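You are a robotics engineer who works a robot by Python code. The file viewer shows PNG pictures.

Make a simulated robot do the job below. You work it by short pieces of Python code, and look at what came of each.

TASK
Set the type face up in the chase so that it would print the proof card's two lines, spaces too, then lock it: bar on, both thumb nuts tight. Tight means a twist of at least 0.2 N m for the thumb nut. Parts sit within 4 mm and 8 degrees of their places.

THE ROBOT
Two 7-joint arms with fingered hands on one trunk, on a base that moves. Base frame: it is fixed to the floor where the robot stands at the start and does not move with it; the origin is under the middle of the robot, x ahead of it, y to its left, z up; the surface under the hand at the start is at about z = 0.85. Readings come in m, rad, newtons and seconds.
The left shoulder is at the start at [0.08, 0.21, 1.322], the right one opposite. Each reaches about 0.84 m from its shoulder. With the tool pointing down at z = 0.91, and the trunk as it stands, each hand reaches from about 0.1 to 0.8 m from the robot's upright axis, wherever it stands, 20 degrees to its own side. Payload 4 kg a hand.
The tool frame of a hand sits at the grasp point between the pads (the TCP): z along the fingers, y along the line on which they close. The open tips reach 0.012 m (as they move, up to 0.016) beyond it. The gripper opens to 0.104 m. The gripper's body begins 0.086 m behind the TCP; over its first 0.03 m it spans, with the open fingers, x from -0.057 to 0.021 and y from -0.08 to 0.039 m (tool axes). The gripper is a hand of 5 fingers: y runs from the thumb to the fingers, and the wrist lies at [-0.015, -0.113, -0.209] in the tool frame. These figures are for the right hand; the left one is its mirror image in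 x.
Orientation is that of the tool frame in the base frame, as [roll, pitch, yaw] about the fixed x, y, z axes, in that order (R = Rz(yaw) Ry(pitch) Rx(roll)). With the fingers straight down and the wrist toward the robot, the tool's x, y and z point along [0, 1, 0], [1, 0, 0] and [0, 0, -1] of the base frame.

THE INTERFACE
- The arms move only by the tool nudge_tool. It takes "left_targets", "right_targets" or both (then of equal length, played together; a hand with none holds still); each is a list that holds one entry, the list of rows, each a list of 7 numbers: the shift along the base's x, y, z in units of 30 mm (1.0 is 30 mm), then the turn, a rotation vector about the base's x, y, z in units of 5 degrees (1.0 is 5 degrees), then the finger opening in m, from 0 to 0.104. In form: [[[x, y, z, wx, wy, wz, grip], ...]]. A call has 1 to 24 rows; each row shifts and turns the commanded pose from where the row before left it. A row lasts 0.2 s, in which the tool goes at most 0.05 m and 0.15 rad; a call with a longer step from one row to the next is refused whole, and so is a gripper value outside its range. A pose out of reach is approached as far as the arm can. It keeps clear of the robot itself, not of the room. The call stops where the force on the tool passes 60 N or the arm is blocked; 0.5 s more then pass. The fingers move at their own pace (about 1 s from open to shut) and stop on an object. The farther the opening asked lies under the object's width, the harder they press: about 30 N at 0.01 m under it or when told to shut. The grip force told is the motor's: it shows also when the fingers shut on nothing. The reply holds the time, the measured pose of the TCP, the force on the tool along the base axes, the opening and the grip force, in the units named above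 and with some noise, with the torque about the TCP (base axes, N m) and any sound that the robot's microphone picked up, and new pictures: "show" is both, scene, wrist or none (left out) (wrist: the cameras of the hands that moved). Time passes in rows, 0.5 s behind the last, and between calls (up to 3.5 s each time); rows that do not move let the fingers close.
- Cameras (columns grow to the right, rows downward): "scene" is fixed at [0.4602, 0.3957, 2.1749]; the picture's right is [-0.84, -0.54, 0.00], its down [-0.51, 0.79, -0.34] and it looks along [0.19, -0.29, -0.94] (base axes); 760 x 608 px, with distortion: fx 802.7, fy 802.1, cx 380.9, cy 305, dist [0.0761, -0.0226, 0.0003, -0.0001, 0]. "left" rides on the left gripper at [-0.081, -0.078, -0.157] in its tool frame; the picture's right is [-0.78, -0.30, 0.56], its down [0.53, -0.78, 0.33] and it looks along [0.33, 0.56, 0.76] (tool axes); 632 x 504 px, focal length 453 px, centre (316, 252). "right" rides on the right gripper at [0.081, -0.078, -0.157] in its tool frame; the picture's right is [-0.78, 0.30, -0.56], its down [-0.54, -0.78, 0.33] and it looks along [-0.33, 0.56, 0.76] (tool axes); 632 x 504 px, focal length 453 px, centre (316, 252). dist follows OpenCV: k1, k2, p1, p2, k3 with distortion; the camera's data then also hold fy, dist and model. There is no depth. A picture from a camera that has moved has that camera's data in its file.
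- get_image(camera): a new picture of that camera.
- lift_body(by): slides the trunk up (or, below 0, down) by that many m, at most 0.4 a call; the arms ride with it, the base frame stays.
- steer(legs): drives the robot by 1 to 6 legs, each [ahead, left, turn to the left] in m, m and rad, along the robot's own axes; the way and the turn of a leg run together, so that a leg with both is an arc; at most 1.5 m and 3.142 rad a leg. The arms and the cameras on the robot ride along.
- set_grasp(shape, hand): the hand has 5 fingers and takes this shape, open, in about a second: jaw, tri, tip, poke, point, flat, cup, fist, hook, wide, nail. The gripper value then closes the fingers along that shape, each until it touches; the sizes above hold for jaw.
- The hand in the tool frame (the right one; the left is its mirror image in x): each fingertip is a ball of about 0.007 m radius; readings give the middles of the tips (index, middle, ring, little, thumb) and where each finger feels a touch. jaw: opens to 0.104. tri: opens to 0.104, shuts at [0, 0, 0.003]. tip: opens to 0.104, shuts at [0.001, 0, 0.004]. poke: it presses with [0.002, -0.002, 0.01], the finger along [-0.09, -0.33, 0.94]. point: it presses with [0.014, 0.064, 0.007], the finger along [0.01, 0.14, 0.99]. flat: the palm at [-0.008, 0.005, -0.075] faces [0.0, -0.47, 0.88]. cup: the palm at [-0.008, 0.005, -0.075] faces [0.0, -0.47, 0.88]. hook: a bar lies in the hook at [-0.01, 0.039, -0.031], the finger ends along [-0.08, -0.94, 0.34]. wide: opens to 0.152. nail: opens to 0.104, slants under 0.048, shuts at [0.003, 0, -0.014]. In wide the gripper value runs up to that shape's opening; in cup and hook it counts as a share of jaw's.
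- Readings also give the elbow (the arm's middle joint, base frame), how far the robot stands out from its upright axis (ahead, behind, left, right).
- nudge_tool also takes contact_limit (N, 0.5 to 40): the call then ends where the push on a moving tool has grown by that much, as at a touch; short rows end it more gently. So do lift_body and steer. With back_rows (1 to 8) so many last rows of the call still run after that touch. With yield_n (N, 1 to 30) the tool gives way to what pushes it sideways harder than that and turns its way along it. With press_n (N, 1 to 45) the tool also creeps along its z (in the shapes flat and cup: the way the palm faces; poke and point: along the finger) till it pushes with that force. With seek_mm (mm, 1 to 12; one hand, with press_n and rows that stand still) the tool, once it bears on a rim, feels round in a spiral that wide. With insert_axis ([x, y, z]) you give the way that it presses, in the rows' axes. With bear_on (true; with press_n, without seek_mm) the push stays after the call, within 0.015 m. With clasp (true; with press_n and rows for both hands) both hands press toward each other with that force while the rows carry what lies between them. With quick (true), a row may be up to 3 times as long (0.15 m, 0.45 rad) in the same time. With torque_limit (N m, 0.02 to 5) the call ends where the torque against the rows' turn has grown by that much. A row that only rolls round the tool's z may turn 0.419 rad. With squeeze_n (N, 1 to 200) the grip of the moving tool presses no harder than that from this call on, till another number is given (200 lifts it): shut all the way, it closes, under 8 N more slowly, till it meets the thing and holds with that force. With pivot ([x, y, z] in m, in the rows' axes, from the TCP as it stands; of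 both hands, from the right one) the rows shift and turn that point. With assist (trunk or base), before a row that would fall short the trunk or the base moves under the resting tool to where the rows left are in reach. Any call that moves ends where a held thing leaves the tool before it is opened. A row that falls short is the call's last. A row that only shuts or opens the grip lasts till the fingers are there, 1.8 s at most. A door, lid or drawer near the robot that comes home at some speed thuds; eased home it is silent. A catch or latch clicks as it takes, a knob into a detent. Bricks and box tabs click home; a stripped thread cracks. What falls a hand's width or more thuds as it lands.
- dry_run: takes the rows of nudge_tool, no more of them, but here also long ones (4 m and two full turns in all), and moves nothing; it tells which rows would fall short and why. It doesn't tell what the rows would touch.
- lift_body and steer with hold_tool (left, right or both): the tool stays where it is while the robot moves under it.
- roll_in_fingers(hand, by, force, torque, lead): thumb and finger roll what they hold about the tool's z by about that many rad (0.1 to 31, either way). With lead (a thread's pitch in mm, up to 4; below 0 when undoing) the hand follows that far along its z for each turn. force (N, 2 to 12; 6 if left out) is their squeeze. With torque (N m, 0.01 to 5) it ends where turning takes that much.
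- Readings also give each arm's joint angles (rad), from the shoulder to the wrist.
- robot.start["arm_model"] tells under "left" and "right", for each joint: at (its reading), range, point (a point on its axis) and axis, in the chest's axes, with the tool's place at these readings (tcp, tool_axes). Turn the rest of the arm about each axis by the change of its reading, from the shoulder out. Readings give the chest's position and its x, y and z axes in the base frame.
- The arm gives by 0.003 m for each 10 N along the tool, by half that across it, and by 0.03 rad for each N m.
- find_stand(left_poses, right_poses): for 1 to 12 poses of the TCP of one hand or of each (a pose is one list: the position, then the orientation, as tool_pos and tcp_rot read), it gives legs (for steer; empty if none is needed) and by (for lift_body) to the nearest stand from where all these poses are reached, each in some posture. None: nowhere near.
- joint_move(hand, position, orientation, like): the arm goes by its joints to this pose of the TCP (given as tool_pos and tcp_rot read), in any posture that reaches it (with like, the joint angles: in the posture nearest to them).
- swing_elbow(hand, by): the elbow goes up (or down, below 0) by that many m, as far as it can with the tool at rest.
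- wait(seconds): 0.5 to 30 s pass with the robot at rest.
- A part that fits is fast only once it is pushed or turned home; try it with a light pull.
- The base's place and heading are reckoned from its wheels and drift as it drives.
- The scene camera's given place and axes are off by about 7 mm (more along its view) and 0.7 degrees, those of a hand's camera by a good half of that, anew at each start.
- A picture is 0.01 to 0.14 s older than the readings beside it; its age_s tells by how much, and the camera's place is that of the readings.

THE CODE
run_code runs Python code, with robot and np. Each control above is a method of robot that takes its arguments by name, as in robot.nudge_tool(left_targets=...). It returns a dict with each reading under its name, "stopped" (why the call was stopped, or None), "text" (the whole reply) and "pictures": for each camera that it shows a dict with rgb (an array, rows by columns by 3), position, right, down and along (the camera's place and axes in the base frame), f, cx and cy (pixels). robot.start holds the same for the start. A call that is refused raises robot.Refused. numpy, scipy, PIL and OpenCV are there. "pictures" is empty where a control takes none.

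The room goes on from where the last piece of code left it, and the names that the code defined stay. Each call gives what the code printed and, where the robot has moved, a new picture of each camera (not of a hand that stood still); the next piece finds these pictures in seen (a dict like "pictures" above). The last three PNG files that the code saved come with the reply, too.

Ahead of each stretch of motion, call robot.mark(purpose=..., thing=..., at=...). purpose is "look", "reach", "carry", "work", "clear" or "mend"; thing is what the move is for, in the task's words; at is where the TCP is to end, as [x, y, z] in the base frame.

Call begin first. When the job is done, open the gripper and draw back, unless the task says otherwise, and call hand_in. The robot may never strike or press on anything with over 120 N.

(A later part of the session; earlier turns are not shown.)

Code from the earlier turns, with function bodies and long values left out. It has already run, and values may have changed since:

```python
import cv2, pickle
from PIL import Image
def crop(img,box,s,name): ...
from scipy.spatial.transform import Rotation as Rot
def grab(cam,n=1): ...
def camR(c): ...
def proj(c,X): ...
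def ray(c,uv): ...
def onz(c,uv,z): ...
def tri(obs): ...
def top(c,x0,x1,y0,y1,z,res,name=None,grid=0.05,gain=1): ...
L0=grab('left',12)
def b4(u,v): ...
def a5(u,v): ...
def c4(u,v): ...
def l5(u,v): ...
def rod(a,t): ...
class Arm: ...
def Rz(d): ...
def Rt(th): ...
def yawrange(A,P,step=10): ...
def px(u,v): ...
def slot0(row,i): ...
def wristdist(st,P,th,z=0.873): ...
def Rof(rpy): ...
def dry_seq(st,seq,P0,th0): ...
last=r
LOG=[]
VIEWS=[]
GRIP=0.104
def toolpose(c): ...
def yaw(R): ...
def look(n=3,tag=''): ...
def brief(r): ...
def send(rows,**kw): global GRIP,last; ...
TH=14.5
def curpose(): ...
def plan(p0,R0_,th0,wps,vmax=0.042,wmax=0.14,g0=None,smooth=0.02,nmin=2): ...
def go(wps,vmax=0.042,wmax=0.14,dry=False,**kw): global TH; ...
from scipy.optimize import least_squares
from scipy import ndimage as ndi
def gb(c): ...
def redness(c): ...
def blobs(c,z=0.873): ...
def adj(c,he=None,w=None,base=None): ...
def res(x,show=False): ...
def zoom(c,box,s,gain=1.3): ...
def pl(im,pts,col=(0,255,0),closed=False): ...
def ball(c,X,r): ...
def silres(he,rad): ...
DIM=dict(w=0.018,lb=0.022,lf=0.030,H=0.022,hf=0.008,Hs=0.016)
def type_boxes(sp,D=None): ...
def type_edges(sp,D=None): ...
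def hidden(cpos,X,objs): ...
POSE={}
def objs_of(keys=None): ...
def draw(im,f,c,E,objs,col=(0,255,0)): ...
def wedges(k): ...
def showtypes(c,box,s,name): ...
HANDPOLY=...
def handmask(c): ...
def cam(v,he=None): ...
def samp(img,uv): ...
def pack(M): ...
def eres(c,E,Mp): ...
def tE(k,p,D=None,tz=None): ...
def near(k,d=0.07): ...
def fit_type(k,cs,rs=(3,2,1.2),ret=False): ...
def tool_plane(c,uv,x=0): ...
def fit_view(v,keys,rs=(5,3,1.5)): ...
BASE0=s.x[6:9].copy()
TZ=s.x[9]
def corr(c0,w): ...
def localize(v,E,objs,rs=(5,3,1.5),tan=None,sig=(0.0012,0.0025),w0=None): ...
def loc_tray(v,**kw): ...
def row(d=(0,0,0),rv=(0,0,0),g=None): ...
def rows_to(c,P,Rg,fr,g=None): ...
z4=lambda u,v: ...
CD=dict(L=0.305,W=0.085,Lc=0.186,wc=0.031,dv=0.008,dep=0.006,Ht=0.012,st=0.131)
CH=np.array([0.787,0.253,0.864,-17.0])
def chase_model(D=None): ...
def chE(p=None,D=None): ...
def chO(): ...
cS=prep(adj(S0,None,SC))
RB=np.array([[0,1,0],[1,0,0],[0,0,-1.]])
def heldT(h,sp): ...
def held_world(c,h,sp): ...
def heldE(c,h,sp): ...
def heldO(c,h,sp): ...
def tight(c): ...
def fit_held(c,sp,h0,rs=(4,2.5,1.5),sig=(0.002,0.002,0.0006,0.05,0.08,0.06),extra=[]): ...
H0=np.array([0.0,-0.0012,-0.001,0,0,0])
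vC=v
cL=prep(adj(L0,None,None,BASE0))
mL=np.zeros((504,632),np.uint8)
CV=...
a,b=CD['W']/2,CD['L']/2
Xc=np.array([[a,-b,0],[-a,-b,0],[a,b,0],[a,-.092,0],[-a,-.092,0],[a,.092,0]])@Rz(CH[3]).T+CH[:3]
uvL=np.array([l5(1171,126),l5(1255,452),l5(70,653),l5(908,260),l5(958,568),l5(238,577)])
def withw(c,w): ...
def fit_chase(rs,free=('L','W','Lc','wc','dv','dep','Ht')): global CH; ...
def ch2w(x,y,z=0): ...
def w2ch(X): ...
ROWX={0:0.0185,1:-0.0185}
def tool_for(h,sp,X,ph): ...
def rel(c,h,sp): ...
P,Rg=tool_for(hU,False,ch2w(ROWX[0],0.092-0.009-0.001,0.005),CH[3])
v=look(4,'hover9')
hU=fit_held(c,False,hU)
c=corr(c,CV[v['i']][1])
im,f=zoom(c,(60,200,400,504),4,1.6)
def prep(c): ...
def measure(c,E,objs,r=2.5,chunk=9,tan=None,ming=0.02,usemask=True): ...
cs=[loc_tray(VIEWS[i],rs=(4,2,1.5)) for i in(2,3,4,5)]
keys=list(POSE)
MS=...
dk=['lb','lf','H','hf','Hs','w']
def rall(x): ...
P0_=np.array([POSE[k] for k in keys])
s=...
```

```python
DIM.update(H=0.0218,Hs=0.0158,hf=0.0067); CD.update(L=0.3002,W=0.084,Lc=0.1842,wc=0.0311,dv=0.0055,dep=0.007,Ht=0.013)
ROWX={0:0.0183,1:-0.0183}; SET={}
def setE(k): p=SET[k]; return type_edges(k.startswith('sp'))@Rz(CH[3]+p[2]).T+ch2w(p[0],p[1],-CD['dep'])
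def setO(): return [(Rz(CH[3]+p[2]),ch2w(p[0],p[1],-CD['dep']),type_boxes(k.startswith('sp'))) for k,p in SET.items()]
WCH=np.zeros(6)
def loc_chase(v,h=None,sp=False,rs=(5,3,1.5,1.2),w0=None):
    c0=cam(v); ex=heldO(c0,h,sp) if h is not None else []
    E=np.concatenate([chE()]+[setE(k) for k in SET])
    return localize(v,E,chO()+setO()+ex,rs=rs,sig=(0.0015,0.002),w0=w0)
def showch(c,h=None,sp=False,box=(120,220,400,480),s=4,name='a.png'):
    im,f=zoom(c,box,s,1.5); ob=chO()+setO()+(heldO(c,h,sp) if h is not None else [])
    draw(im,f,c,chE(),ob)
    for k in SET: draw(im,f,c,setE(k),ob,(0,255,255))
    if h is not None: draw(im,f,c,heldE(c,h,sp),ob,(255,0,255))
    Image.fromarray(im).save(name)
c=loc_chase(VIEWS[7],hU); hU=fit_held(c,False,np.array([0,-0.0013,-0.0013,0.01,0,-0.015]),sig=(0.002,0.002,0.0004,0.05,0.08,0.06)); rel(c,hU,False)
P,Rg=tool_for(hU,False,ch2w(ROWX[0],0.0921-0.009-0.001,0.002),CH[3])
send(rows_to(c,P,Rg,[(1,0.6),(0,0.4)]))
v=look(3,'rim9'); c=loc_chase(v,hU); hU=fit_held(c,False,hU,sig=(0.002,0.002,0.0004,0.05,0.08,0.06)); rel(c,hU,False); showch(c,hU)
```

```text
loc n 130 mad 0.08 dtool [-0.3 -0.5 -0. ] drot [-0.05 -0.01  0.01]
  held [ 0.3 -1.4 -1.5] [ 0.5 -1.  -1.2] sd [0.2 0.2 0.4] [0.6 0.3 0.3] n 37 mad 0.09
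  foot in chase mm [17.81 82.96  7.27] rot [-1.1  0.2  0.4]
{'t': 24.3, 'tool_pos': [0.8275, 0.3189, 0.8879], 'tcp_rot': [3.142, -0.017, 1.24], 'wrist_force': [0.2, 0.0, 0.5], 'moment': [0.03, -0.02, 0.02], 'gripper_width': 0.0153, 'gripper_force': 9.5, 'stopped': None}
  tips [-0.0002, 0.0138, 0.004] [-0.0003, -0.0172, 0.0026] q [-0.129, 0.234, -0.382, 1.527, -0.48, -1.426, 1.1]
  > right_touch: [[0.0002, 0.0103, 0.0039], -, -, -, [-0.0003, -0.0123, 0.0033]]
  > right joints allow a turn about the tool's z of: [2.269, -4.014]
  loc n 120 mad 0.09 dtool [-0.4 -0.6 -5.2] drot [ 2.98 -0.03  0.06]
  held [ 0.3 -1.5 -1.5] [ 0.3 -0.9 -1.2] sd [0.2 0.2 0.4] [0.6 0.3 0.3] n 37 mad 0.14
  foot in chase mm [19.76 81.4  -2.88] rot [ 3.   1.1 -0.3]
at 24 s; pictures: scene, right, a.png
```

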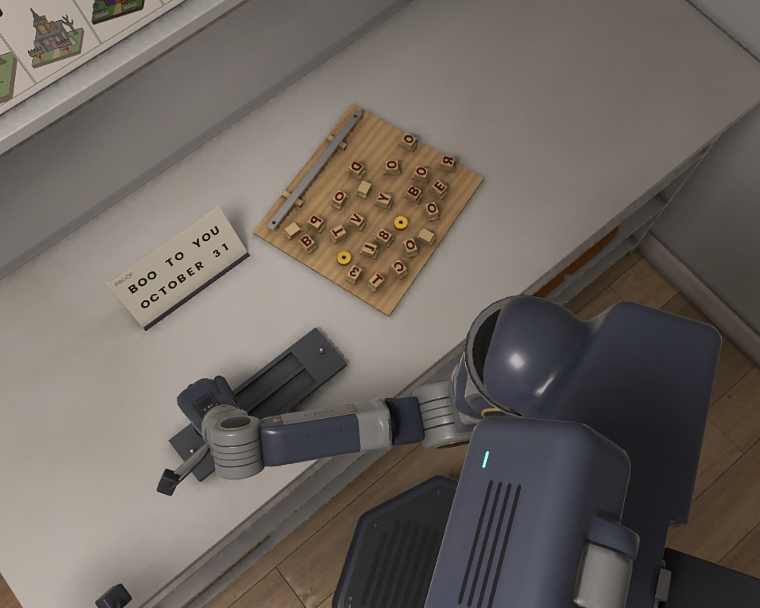

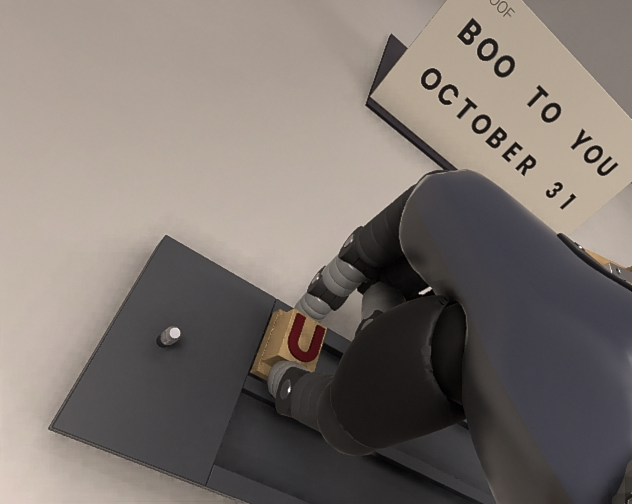

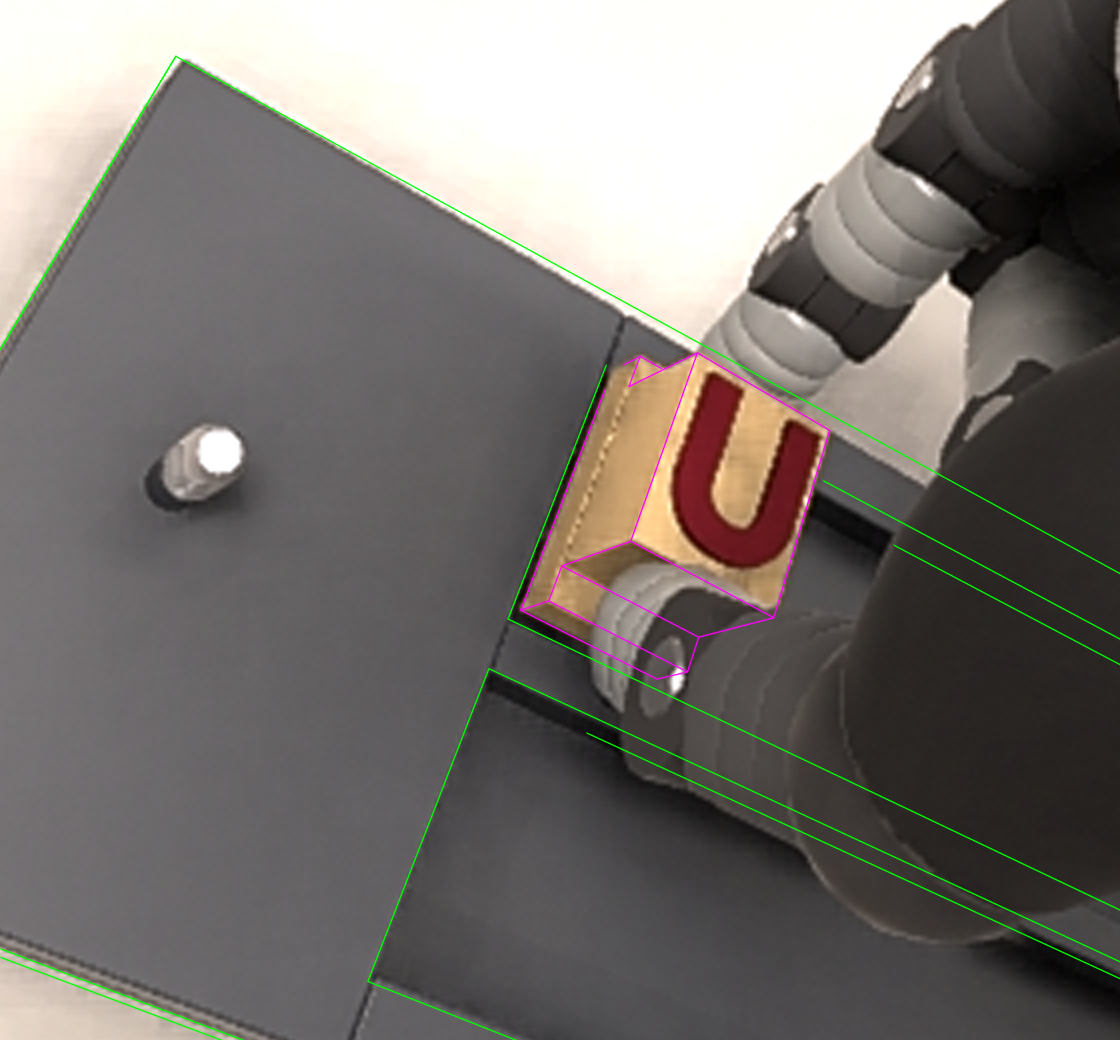

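```python
def rob(r,f): return np.sign(r)*f*np.sqrt(np.log1p((r/f)**2))
def edgepts(c,E,objs,step=3):
    Xs=[];Ns=[]; H,W=c['lum'].shape
    for a,b in E:
        if min((a-c['position'])@c['along'],(b-c['position'])@c['along'])<0.03: continue
        pa,pb=proj(c,np.array([a,b])); L=np.linalg.norm(pb-pa)
        if L<7 or L>3000: continue
        t=np.linspace(1.5/L,1-1.5/L,max(2,int(L/step))); Xs.append(a+(b-a)*t[:,None]); Ns.append(np.tile(np.array([-(pb-pa)[1],(pb-pa)[0]])/L,(len(t),1)))
    X=np.concatenate(Xs);N=np.concatenate(Ns); uv=proj(c,X); ok=(uv[:,0]>12)&(uv[:,0]<W-12)&(uv[:,1]>12)&(uv[:,1]<H-12)
    X,N,uv=X[ok],N[ok],uv[ok]; ok=samp(c['hm'],uv[None])[0]==0; X,N=X[ok],N[ok]; ok=~hidden(c['position'],X,objs)
    return X[ok],N[ok]
def grads(c):
    L=cv2.GaussianBlur(c['lum'],(0,0),0.7); m=cv2.GaussianBlur(c['lum'],(0,0),2); k=(cv2.GaussianBlur(c['redm'],(0,0),0.8)<0.1)
    return (cv2.Sobel(L,cv2.CV_32F,1,0)/8/m*k).astype(np.float32),(cv2.Sobel(L,cv2.CV_32F,0,1)/8/m*k).astype(np.float32)
def escore(c,G,X,N):
    uv=proj(c,X).reshape(-1,len(N),2); g=np.abs(samp(G[0],uv)*N[:,0]+samp(G[1],uv)*N[:,1]); return np.sqrt(np.minimum(g,0.15)).mean(1)
def coarse(c,E,objs,rng=0.004,st=0.0004):
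    X,N=edgepts(c,E,objs); G=grads(c); a=np.arange(-rng,rng+1e-6,st); D=np.array([(x,y,z) for x in a for y in a for z in(-0.0012,0,0.0012)])
    sc=escore(c,G,X[None]-D[:,None],N)*(1-0.03*(D**2).sum(1)/0.003**2); return D[sc.argmax()]
def localize(v,E,objs,rs=(2.2,1.5,1.2),tan=None,sig=(0.0015,0.002),w0=None):
    c0=cam(v); w=np.r_[coarse(c0,E,objs),0,0,0]
    for r in rs:
        M=pack(measure(corr(c0,w),E,objs,r,tan=tan))
        s=least_squares(lambda w:np.r_[rob(eres(adj(c0,None,w),E,M)/0.4,r/1.6)*0.7,w[:3]/sig[0],w[3:]/sig[1]],w,x_scale=1e-3); w=s.x
    c=corr(c0,w); e=np.abs(eres(c,E,M)); c['q']=(len(e),np.median(e)); print('  loc n',len(e),'mad',round(np.median(e),2),'dtool',((c['tool'][0]-c0['tool'][0])*1000).round(1),'drot',np.degrees(w[3:]).round(2)); return c
def loc_chase(v,h=None,sp=False):
    c0=cam(v); ex=heldO(c0,h,sp) if h is not None else []
    return localize(v,np.concatenate([chE()]+[setE(k) for k in SET]),chO()+setO()+ex)
def fit_held(c,sp,h0,rs=(2.5,1.5,1.2),sig=(0.002,0.002,0.0005,0.04,0.06,0.06),extra=[],search=True):
    h=np.array(h0,float); c=tight(c)
    if search:
        X,N=edgepts(c,heldE(c,h,sp),heldO(c,h,sp)+extra,2); a=np.arange(-0.003,0.0031,0.0003); D=np.array([(x,y,0) for x in a for y in a])
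        sc=escore(c,grads(c),X[None]+(D@c['tool'][1].T)[:,None],N)*(1-0.03*(D**2).sum(1)/0.003**2); h[:3]+=D[sc.argmax()]
    for r in rs:
        M=pack(measure(c,heldE(c,h,sp),heldO(c,h,sp)+extra,r,chunk=7,tan=0.22,ming=0.03))
        s=least_squares(lambda x:np.r_[rob(eres(c,heldE(c,x,sp),M)/0.35,r/1.4),(x-h0)/np.array(sig)],h,x_scale=[1e-3]*3+[0.05]*3); h=s.x
    print('  held',(h[:3]*1000).round(1),np.degrees(h[3:]).round(1),'n',len(M[0]),'mad',round(np.median(np.abs(s.fun[:-6]))*0.35,2)); return h
for i in(6,7,8):
    c=loc_chase(VIEWS[i],hU); h=fit_held(c,False,hU); rel(c,h,False)
hU=h; showch(c,hU); cc=c
for i in(2,3,4,5): loc_tray(VIEWS[i])
```

```text
loc n 332 mad 0.06 dtool [ 2.4 -0.4 -0.1] drot [-0.    0.03 -0.01]
  held [-0.1 -1.2 -1.3] [ 0.9  0.2 -0.7] n 37 mad 0.11
  foot in chase mm [-18.59 -55.43  74.67] rot [ 0.1  0.9 -5.5]
  loc n 130 mad 0.08 dtool [-0.3 -0.5 -0. ] drot [-0.03 -0.    0.01]
  held [ 0.3 -1.5 -1.7] [ 0.4 -1.1 -1.2] n 37 mad 0.08
  foot in chase mm [17.76 83.03  7.45] rot [-1.1  0.1  0.4]
  loc n 124 mad 0.09 dtool [-1.1  1.4 -0.8] drot [-0.02  0.03  0.07]
  held [ 0.3 -1.5 -1.6] [ 0.2 -0.9 -1.1] n 37 mad 0.11
  foot in chase mm [18.81 82.11  1.56] rot [ 0.2  0.1 -0.3]
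  loc n 236 mad 0.1 dtool [-0.1  0.7 -0.7] drot [ 0.03  0.03 -0.01]
  loc n 299 mad 0.1 dtool [-0.6  0.2 -0.1] drot [0.   0.06 0.02]
  loc n 281 mad 0.13 dtool [ 0.8 -1.4  0.1] drot [-0.02 -0.08 -0.02]
  loc n 304 mad 0.14 dtool [-0.3 -1.2  0.4] drot [ 0.   -0.05  0.05]
at 24 s; pictures: a.png
```

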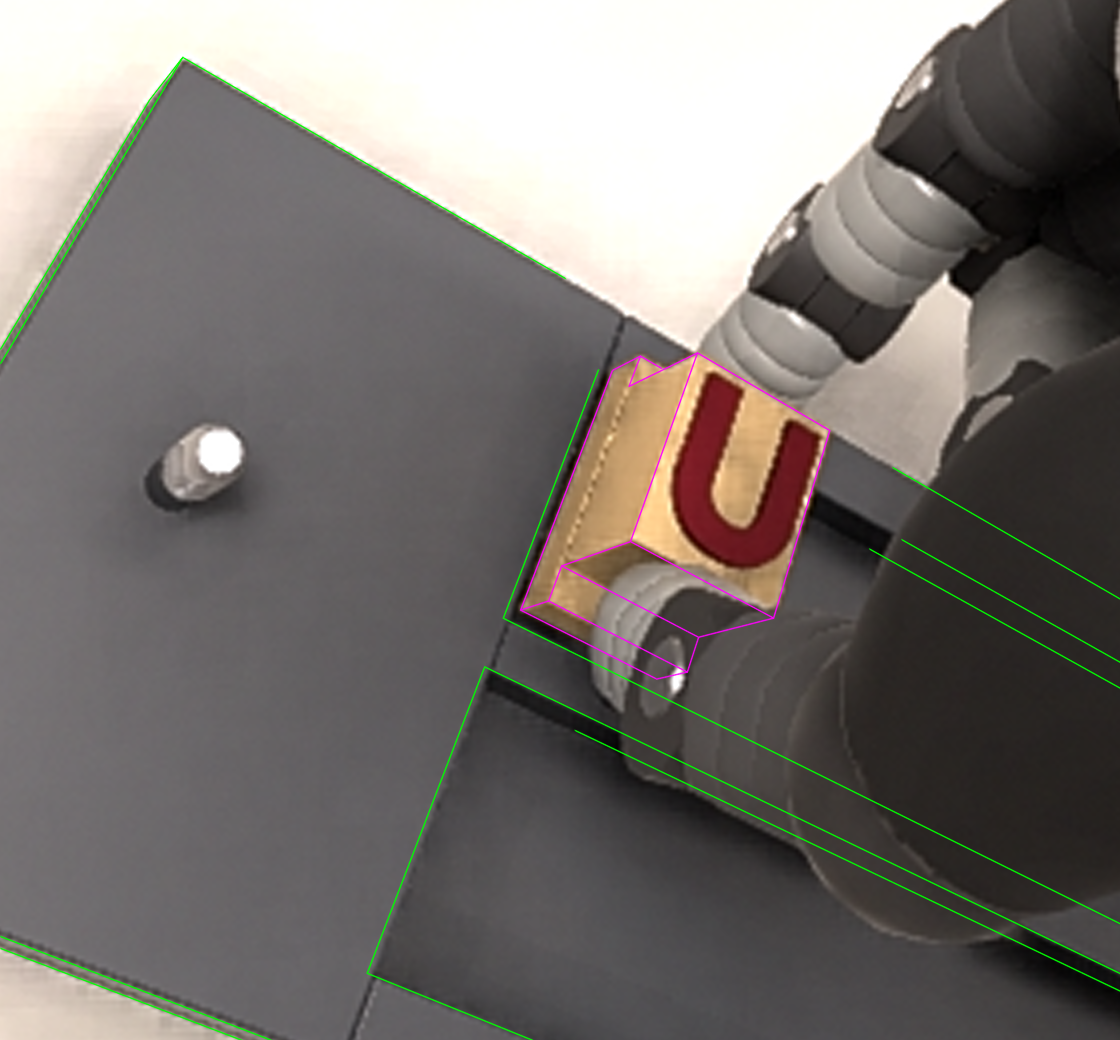

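```python
def localize(v,E,objs,rs=(2.2,1.5,1.2),tan=None,sig=(0.0012,0.0008),w0=None):
    c0=cam(v); w=np.r_[coarse(c0,E,objs),0,0,0]
    for r in rs:
        M=pack(measure(corr(c0,w),E,objs,r,tan=tan))
        s=least_squares(lambda w:np.r_[rob(eres(adj(c0,None,w),E,M)/0.4,r/1.6)*0.7,w[:3]/sig[0],w[3:]/sig[1]],w,x_scale=1e-3); w=s.x
    c=corr(c0,w); e=np.abs(eres(c,E,M)); c['q']=(len(e),np.median(e)); print('  loc n',len(e),'mad',round(np.median(e),2),'dtool',((c['tool'][0]-c0['tool'][0])*1000).round(1),'drot',np.degrees(w[3:]).round(2)); return c
def chv(x,y,z): return Rz(CH[3])@np.array([x,y,z])/1000
send([row(chv(-0.4,0,0)),row(chv(0,0,-3)),row(chv(0,0,-3)),row(chv(0,0,-2)),row(chv(0,0,-1.2))],contact_limit=4)
v=look(3,'in9'); c=loc_chase(v,hU); hU=fit_held(c,False,hU,extra=chO()); rel(c,hU,False); showch(c,hU)
```

```text
{'t': 25.7, 'tool_pos': [0.8261, 0.319, 0.8794], 'tcp_rot': [3.14, -0.017, 1.24], 'wrist_force': [-0.6, -1.1, 0.8], 'moment': [-0.03, 0.02, 0.01], 'gripper_width': 0.0153, 'gripper_force': 10.3, 'stopped': None}
  tips [-0.0002, 0.0138, 0.004] [-0.0003, -0.0172, 0.0026] q [-0.129, 0.227, -0.382, 1.506, -0.485, -1.4, 1.112]
  > right_touch: [[0.0004, 0.0094, 0.0034], -, -, -, [-0.0008, -0.0118, 0.0028]]
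  > right joints allow a turn about the tool's z of: [2.269, -4.014]
  loc n 120 mad 0.08 dtool [ 1.2  1.6 -0.1] drot [-0.   -0.    0.01]
  held [ 0.2 -1.4 -1.6] [ 0.7 -1.8 -1.8] n 23 mad 0.11
  foot in chase mm [18.75 81.71 -7.11] rot [-0.8  0.7  0.5]
at 26 s; pictures: scene, right, a.png
```

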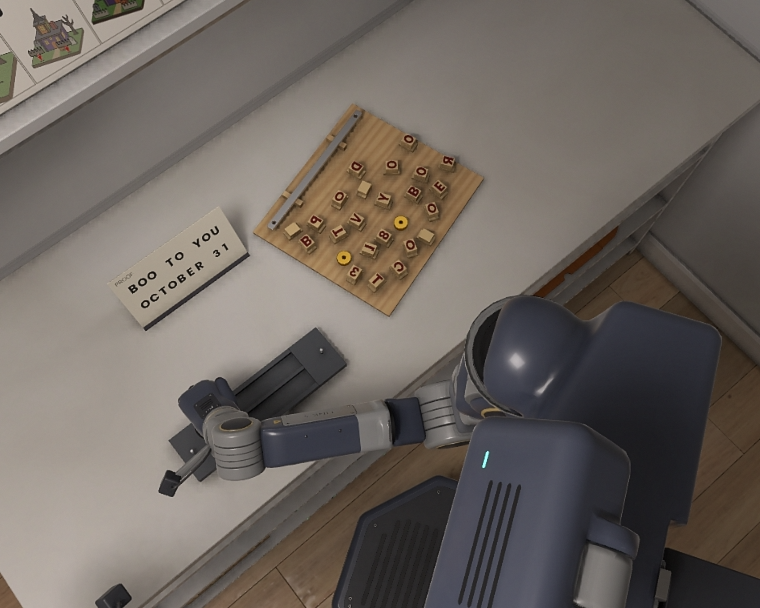

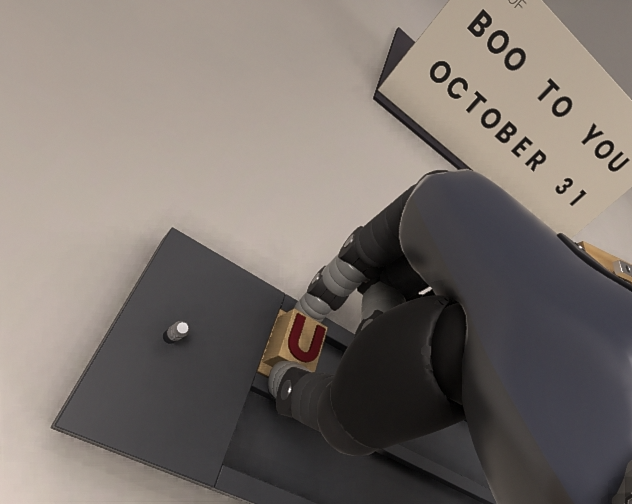

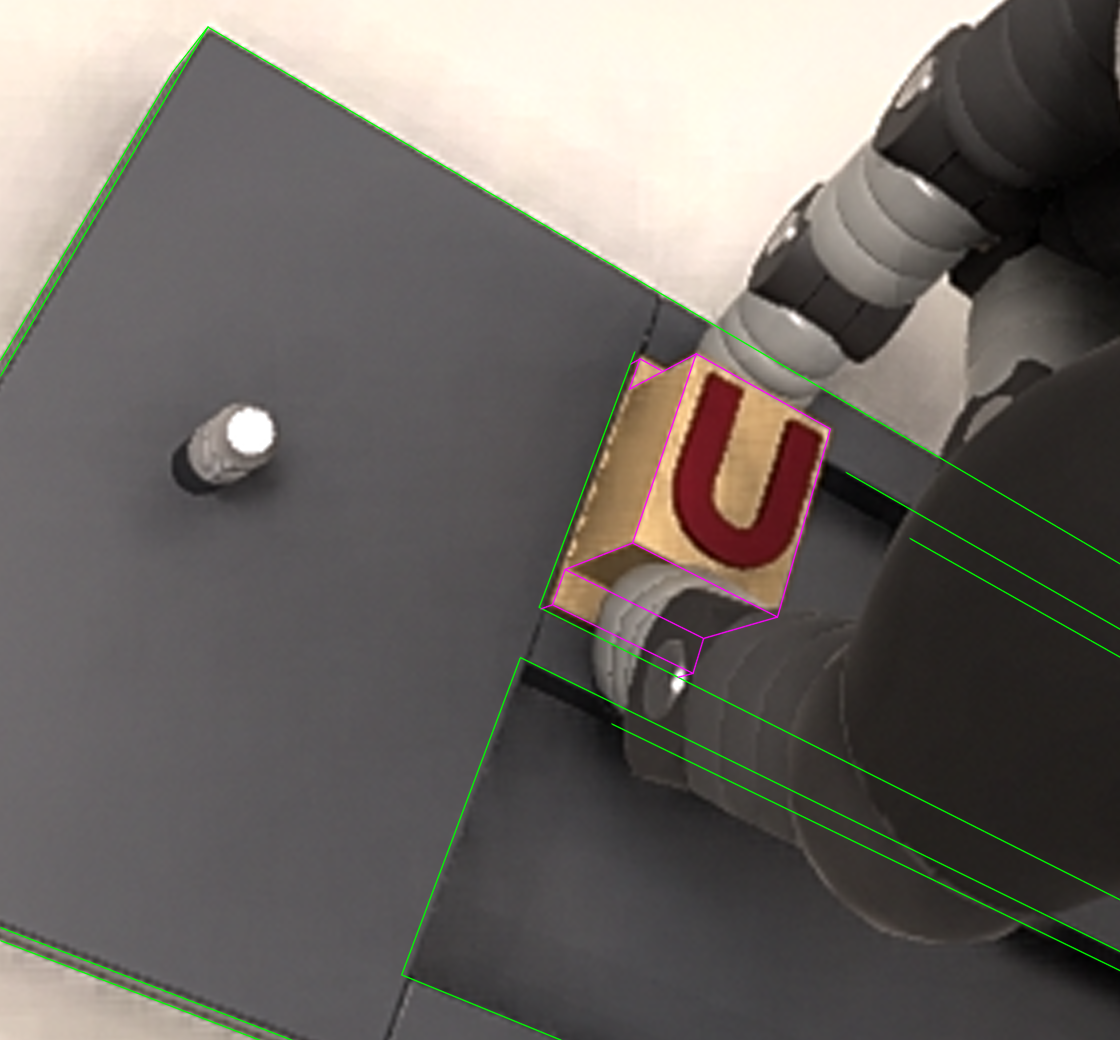

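```python
robot.mark(purpose='carry',thing='type U',at=[0.827,0.321,0.879])
send([row(chv(0,1.1,0.2)),row(g=0.028)])
robot.mark(purpose='clear',thing='type U',at=[0.827,0.321,0.905])
send([row(chv(0,0,8),g=0.030),row(chv(0,0,18),g=0.032)])
SET['U']=np.array([0.0183,0.083,0.0])
def fit_set(k,c,extra=[],rs=(2.5,1.5,1.2),sig=(0.0006,0.0015,1.5)):
    p0=SET[k].copy(); c=tight(c); keep=SET[k]
    def E(p): return type_edges(k.startswith('sp'))@Rz(CH[3]+p[2]).T+ch2w(p[0],p[1],-CD['dep'])
    for r in rs:
        M=measure(c,setE(k),chO()+setO()+extra,r,chunk=7,tan=0.22,ming=0.03)
        if len(M)<6: SET[k]=p0; print('  set',k,'not seen'); return
        M=pack(M); s=least_squares(lambda p:np.r_[rob(eres(c,E(p),M)/0.35,r/1.4),(p-p0)/np.array(sig)],SET[k],x_scale=[1e-3,1e-3,2]); SET[k]=s.x
    print('  set',k,(SET[k]*[1000,1000,1]).round(2),'n',len(M[0]),'mad',round(np.median(np.abs(s.fun[:-3]))*0.35,2))
v=look(3,'after9'); c=loc_chase(v); fit_set('U',c); showch(c)
NUTS=[np.array([0.8035,-0.0455]),np.array([0.757,-0.151])]
def clearance(k,th,op=0.032,depth=0.003):
    R=Rt(th); top_=TZ+(DIM['Hs'] if k.startswith('sp') else DIM['H']); C=np.r_[POSE[k][:2],top_-depth]; out=[]
    for nm,sg,sl in(('idx',1,40),('thb',-1,30)):
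        t=np.linspace(0,0.03,13)[:,None]; X=C+(np.array([0,sg*(op/2+0.0072),0])+t*np.array([0,sg*np.sin(np.radians(sl)),-np.cos(np.radians(sl))]))@R.T; rad=0.0073+t[:,0]*0.07
        best=(9,'')
        for j in POSE:
            if j==k: continue
            Xl=(X-np.r_[POSE[j][:2],TZ])@Rz(POSE[j][2])
            for lo,hi in type_boxes(j.startswith('sp')):
                d=(np.linalg.norm(np.maximum(np.maximum(lo-Xl,Xl-hi),0),axis=1)-rad).min()
                if d<best[0]: best=(d,j)
        out.append((nm,round(best[0]*1000,1),best[1]))
    return out
for k in POSE:
    if k in 'PDV8': continue
    th=(POSE[k][2]+17.5+90)%180-90-17.5 if (k[0]=='O' or k.startswith('sp') or k in('B1','B2','E','1')) else POSE[k][2]
    print(k,POSE[k].round(3),round(th),clearance(k,th))
```

```text
{'t': 27.4, 'tool_pos': [0.826, 0.3203, 0.8789], 'tcp_rot': [3.14, -0.017, 1.24], 'wrist_force': [-0.3, 1.4, -0.4], 'moment': [0.0, 0.0, 0.0], 'gripper_width': 0.0276, 'gripper_force': 0.1, 'stopped': None}
  tips [0.0002, 0.021, 0.0042] [0.0002, -0.0214, 0.0026] q [-0.131, 0.23, -0.382, 1.501, -0.483, -1.4, 1.115]
  > right joints allow a turn about the tool's z of: [2.094, -4.014]
{'t': 28.4, 'tool_pos': [0.8259, 0.3199, 0.9052], 'tcp_rot': [3.14, -0.017, 1.24], 'wrist_force': [0.2, -0.2, 0.5], 'moment': [0.01, 0.01, 0.03], 'gripper_width': 0.0315, 'gripper_force': 0.0, 'stopped': None}
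  tips [-0.0003, 0.0227, 0.0039] [0.0001, -0.0242, 0.0034] q [-0.134, 0.25, -0.379, 1.569, -0.473, -1.475, 1.075]
  > right joints allow a turn about the tool's z of: [2.269, -4.014]
  loc n 154 mad 0.1 dtool [0.5 0.1 0.1] drot [-0.01 -0.01  0.03]
  set U [18.45 82.1   0.3 ] n 34 mad 0.09
sp1 [ 0.914 -0.034 71.032] 71 [('idx', np.float64(22.0), 'B1'), ('thb', np.float64(-0.9), 'P')]
B1 [  0.878  -0.026 165.434] -15 [('idx', np.float64(-1.5), 'sp1'), ('thb', np.float64(32.2), 'T1')]
Oa [ 0.877 -0.13  92.423] -88 [('idx', np.float64(12.9), 'sp2'), ('thb', np.float64(16.6), 'P')]
sp2 [ 0.852 -0.172 97.408] -83 [('idx', np.float64(9.2), 'D'), ('thb', np.float64(12.7), 'Oa')]
T1 [ 0.841 -0.071 65.848] 66 [('idx', np.float64(7.7), 'B1'), ('thb', np.float64(-2.2), 'V')]
Y [ 0.811 -0.17  12.734] 13 [('idx', np.float64(0.9), 'sp2'), ('thb', np.float64(17.9), 'B2')]
Ob [ 0.833 -0.235 33.548] 34 [('idx', np.float64(10.5), 'D'), ('thb', np.float64(9.8), 'Od')]
Oc [ 0.835 -0.297  2.193] 2 [('idx', np.float64(48.6), 'Ob'), ('thb', np.float64(30.8), 'R')]
3 [  0.775  -0.022 -88.821] -89 [('idx', np.float64(5.2), '1'), ('thb', np.float64(28.6), 'T2')]
1 [  0.778  -0.075 190.083] 10 [('idx', np.float64(12.7), 'T1'), ('thb', np.float64(14.0), '8')]
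B2 [  0.771  -0.211 181.283] 1 [('idx', np.float64(20.5), 'Ob'), ('thb', np.float64(2.9), 'Of')]
Od [ 0.781 -0.253 13.234] 13 [('idx', np.float64(5.9), 'Ob'), ('thb', np.float64(1.9), 'E')]
R [ 0.751 -0.298 16.314] 16 [('idx', np.float64(18.9), 'Od'), ('thb', np.float64(43.9), 'E')]
T2 [   0.735   -0.031 -101.685] -102 [('idx', np.float64(0.2), 'C'), ('thb', np.float64(18.8), '3')]
C [  0.715  -0.072 -17.852] -18 [('idx', np.float64(13.3), '1'), ('thb', np.float64(31.2), 'T2')]
Oe [  0.72   -0.118 -37.755] -38 [('idx', np.float64(15.7), 'sp3'), ('thb', np.float64(16.0), 'C')]
sp3 [ 0.708 -0.153  1.519] 2 [('idx', np.float64(11.8), 'Oe'), ('thb', np.float64(33.4), 'Oe')]
Of [  0.726  -0.2   -38.502] -39 [('idx', np.float64(3.6), 'B2'), ('thb', np.float64(15.6), 'sp3')]
E [  0.737  -0.244 169.13 ] -11 [('idx', np.float64(-2.9), 'Od'), ('thb', np.float64(22.7), 'Of')]
at 28 s; pictures: scene, right, a.png
```

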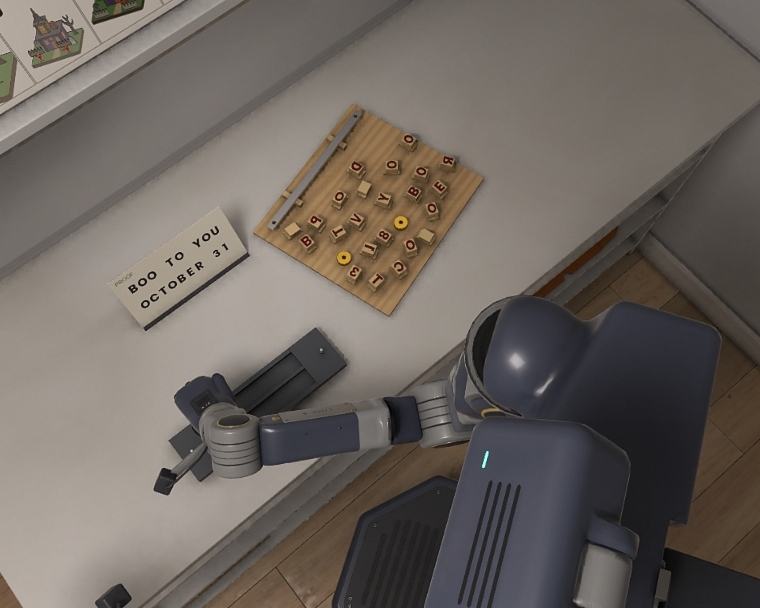

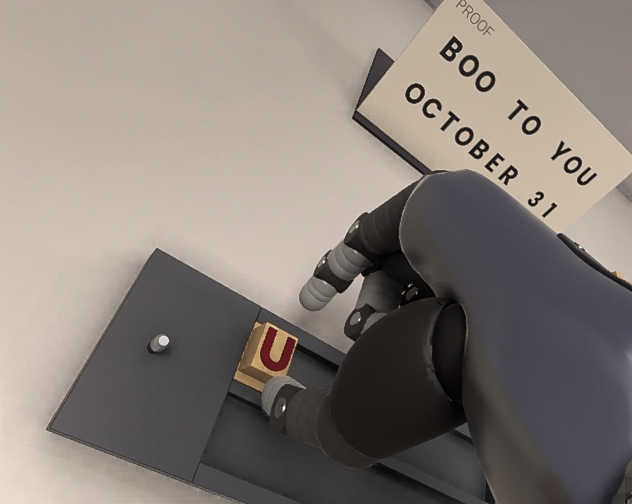

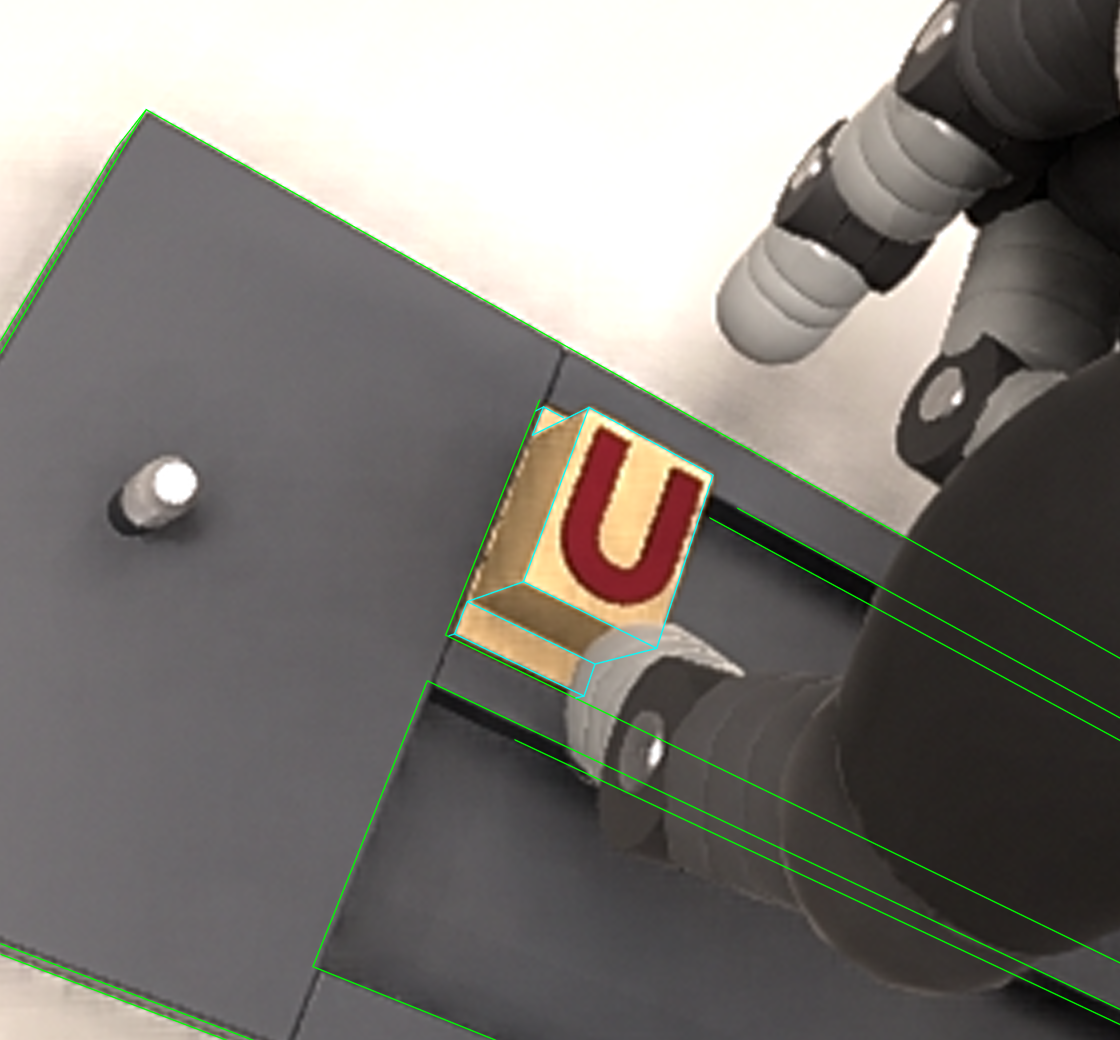

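```python
EST=list(c['tool']); VERB=False
def brief(r):
    print('  t',r['t'],'F',r['right_wrist_force'],'w',r['right_gripper_width'],'gf',r['right_gripper_force'],'stop',r['stopped'],'q',np.round(r['right_joint angles'],2).tolist())
    std=('t:','left_','right_tool','right_tcp','right_wrist','right_moment','right_gripper','right_shape','right_fingertips','right_joint','right_elbow','trunk','robot x','stands','chest','right joints allow')+(() if VERB else ('right_touch',))
    for l in r['text'].split('\n'):
        if not l.startswith(std): print('  >',l)
def send(rows,**kw):
    global last,GRIP,TH
    rows=[[float(x) for x in r] for r in rows]
    last=robot.nudge_tool(right_targets=[rows],**kw); GRIP=rows[-1][6]; LOG.append((rows,kw,last['text'])); brief(last)
    for r in rows:
        EST[0]=EST[0]+np.array(r[:3])*0.03; EST[1]=Rot.from_rotvec(np.radians(np.array(r[3:6])*5)).as_matrix()@EST[1]; TH+=r[5]*5
    if last['stopped'] or 'press_n' in kw or np.linalg.norm(EST[0]-last['right_tool_pos'])>0.006:
        print('  (estimate reset)',((np.array(last['right_tool_pos'])-EST[0])*1000).round(1)); EST[0]=np.array(last['right_tool_pos']); EST[1]=Rof(last['right_tcp_rot'])
    TH+=(yaw(EST[1])-TH+180)%360-180
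    return last
def adopt(c):
    p,R=c['tool']; print('  moved-vs-told',((p-EST[0])*1000).round(1),np.degrees(Rot.from_matrix(R@EST[1].T).as_rotvec()).round(2)); EST[0]=p.copy(); EST[1]=R.copy()
def travel_rows(P,Rg,th,zc,g=None,lift=(),down=(),vmax=0.042,wmax=0.145):
    p0,R0_=EST; g=GRIP if g is None else g
    th=th+((yaw(Rg)-th+180)%360-180); dth=th-TH; dxy=(P-p0)*[1,1,0]
    need=max(np.linalg.norm(dxy)/vmax,np.radians(abs(dth))/wmax)
    n=4
    while True:
        w=np.ones(n); w[0]=w[-1]=0.3; w[1]=w[-2]=0.75
        if w.sum()>=need: break
        n+=1
    s=np.r_[0,np.cumsum(w)]/w.sum(); z0=p0[2]+sum(lift); z1=P[2]+sum(down); k=np.arange(n+1); m=min(3,n/2)
    sm=lambda x:np.sin(np.clip(x,0,1)*np.pi/2)
    z=zc+(z0-zc)*(1-sm(k/m))+(z1-zc)*(1-sm((n-k)/m))
    tilt=Rot.from_matrix(Rg@(Rz(dth)@R0_).T).as_rotvec()
    Rs=[Rot.from_rotvec(tilt*x).as_matrix()@Rz(dth*x)@R0_ for x in s]
    rows=[row((0,0,a)) for a in lift]
    for i in range(n): rows.append(row(dxy*(s[i+1]-s[i])+[0,0,z[i+1]-z[i]],Rot.from_matrix(Rs[i+1]@Rs[i].T).as_rotvec(),g))
    return rows+[row((0,0,-a),g=g) for a in down]
def check(rows):
    R=[[float(x) for x in r] for r in rows]
    while len(R)>24: R=[[a+b for a,b in zip(R[-2][:6],R[-1][:6])]+[R[-1][6]] if i==len(R)-2 else r for i,r in enumerate(R[:-1])]
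    t=robot.dry_run(right_targets=[R])['text']
    if not t.startswith('every row is in reach'): print(t); raise RuntimeError('not in reach')
def run(rows,**kw):
    check(rows)
    if len(rows)>24: 
        send(rows[:24],**kw); rows=rows[24:]
    return send(rows,**kw)
TIP=np.array([0.0,-0.0012,0.0034]); HELD={}
def gtarget(k,th,depth,off=(0,0)):
    R=Rt(th); H=DIM['Hs'] if k.startswith('sp') else DIM['H']
    return np.r_[POSE[k][:2],TZ+H-depth]-R@(TIP-np.r_[off,0]),R
def approach(k,th,op=0.032,lift=(),off=(0,0)):
    th=th+((POSE[k][2]-th+90)%180-90); P,R=gtarget(k,th,0.003,off)
    robot.mark(purpose='reach',thing='type '+label(k),at=P.round(4).tolist())
    P[2]=TZ+DIM['H']+0.0175
    run(travel_rows(P,R,th,0.925,op,lift=lift,down=(0.008,)))
    v=look(2,'hover'+k); c=loc_tray(v); adopt(c)
    old=POSE[k].copy(); q=fit_type(k,[c],rs=(2,1.2)); d=(POSE[k]-old)*[1000,1000,1]; print('  refit',k,q,d.round(2))
    POSE[k]=(POSE[k]+old)/2 if np.abs(d[:2]).max()<0.8 and abs(d[2])<2.5 else POSE[k]
    return c,d
def label(k): return 'space' if k.startswith('sp') else k[0]
def grip(k,depth=0.003,off=(0,0)):
    th=TH+((POSE[k][2]-TH+90)%180-90); P,R=gtarget(k,th,depth,off)
    send(rows_to({'tool':EST},P,R,[(0.8,0.35),(0.2,0.42),(0,0.23)])+[row(),row(g=0.0)],squeeze_n=10)
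    t=np.array(last['right_fingertips']); print('  tips',t[0],t[4],last.get('right_touch'))
    HELD.update(k=k,sp=k.startswith('sp'),h=np.array([-off[0],(t[0,1]+t[4,1])/2+0.0003,TIP[2]-depth,0,0,0]),from_=POSE.pop(k))
    assert 0.011<last['right_gripper_width']<0.021,'grip width'
c,d=approach('1',10)
showtypes(c,(160,200,440,480),3,'a.png')
```

```text
t 31.3 F [-0.2, 0.6, 0.5] w 0.0315 gf 0.1 stop None q [0.71, 0.18, 0.43, 1.62, 0.49, -1.45, -1.04]
  loc n 300 mad 0.17 dtool [ 1.3  0.8 -0.1] drot [ 0.01 -0.    0.02]
  moved-vs-told [ 0.5 -0.2  0.1] [ 0.35 -0.22 -0.03]
  refit 1 (33, np.float64(0.20076484562824115)) [0.09 0.1  0.49]
at 31 s; pictures: scene, right, a.png
```

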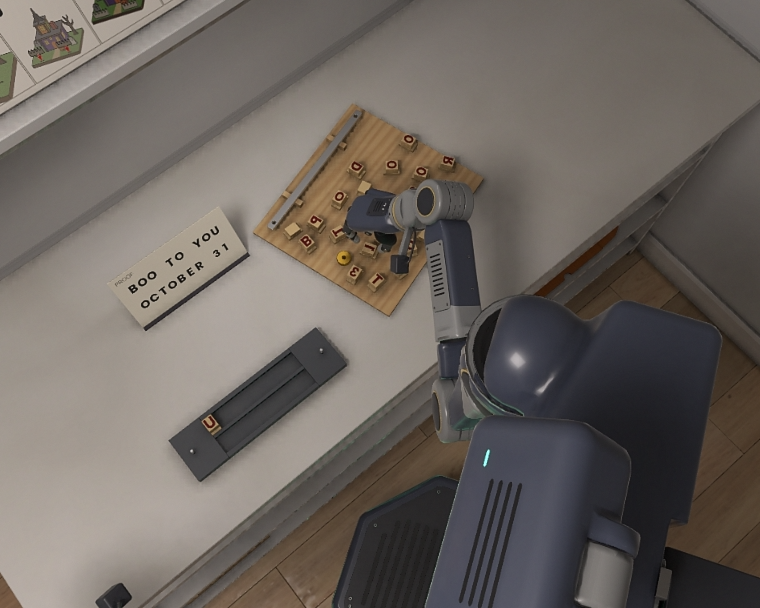

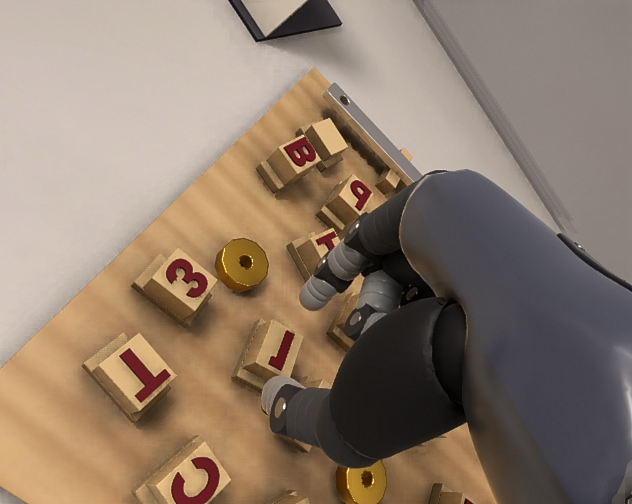

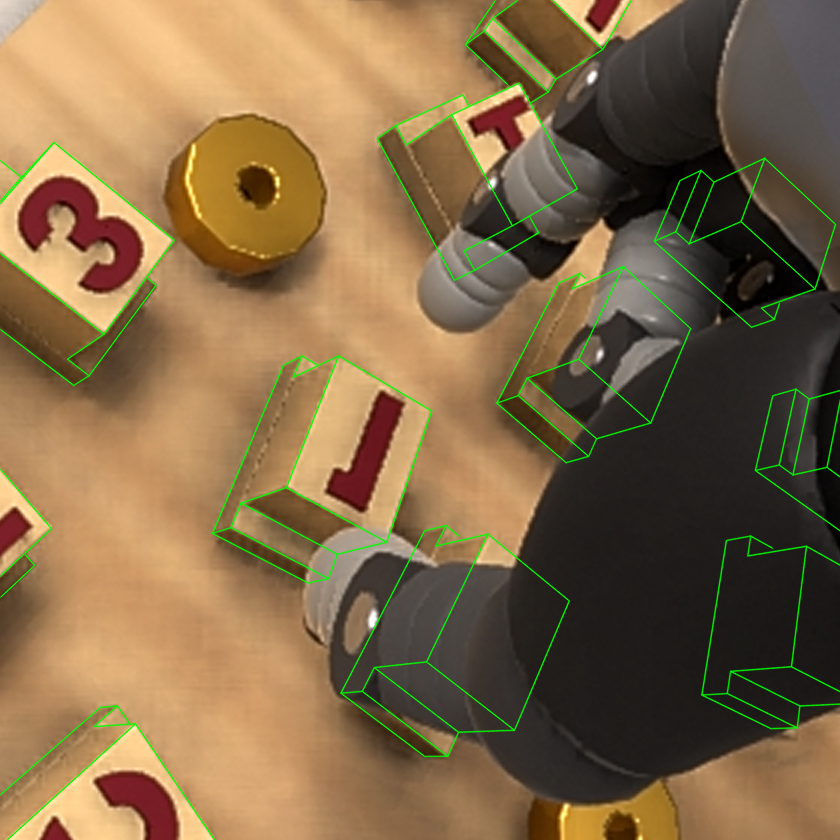

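```python
ROWS={0:['U'],1:[]}
def slot_y(r):
    return CD['Lc']/2-0.009-0.0003 if not ROWS[r] else SET[ROWS[r][-1]][1]-0.018
def carry(r,flip=False,side=0.003,z=0.003,y=None):
    k,sp,h=HELD['k'],HELD['sp'],HELD['h']; ph=CH[3]+(180 if flip else 0); HELD.update(r=r,ph=ph)
    y=slot_y(r) if y is None else y
    P,R=tool_for(h,sp,ch2w(ROWX[r],y,-CD['dep']),ph); robot.mark(purpose='carry',thing='type '+label(k),at=P.round(4).tolist())
    P,R=tool_for(h,sp,ch2w(ROWX[r],y-side,z),ph)
    dn=max(0.918-P[2],0.008)
    run(travel_rows(P,R,ph,0.932,0.0,lift=(0.010,0.018),down=(dn*0.65,dn*0.35)))
    return sense()
def sense(n=3,refit=True):
    sp=HELD['sp']; v=look(n,'place'+HELD['k']); c=loc_chase(v,HELD['h'],sp); adopt(c)
    HELD['h']=fit_held(c,sp,HELD['h'],extra=chO()+setO())
    if refit:
        for r in(0,1):
            for j in ROWS[r][-2:]: fit_set(j,c,heldO(c,HELD['h'],sp),sig=(0.0004,0.0008,1.0))
    X,rv=rel(c,HELD['h'],sp); HELD.update(X=X,rv=rv,c=c); return c
grip('1'); c=carry(1,True); showch(c,HELD['h'])
```

```text
t 33.7 F [-0.2, 0.4, 0.4] w 0.0169 gf 9.9 stop None q [0.7, 0.16, 0.42, 1.58, 0.49, -1.4, -1.07]
  > right_mean force: [0.08, 0.03, 0.09]
  tips [0.0009 0.013  0.0042] [ 0.0001 -0.0182  0.0024] [[0.0014, 0.0099, 0.0039], None, None, None, [0.0002, -0.0115, 0.0028]]
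  t 38.9 F [0.7, -0.4, 0.1] w 0.0167 gf 9.8 stop None q [0.18, 0.8, -0.75, 0.88, 1.06, -1.9, -2.13]
  t 39.6 F [0.6, 0.7, -0.9] w 0.0167 gf 9.7 stop None q [0.18, 0.8, -0.76, 0.86, 1.05, -1.88, -2.15]
  loc n 367 mad 0.18 dtool [-0.2  0.6 -0.8] drot [ 0.    0.01 -0.02]
  moved-vs-told [-2.2 -0.5  0.2] [ 0.52 -0.23  0.06]
  held [ 0.6 -2.   0.8] [-0.9  1.6  0.3] n 40 mad 0.14
  set U [18.08 82.12  0.3 ] n 60 mad 0.13
  foot in chase mm [-20.87  77.59   2.81] rot [-1.   0.8 -0.3]
at 40 s; pictures: scene, right, a.png
```

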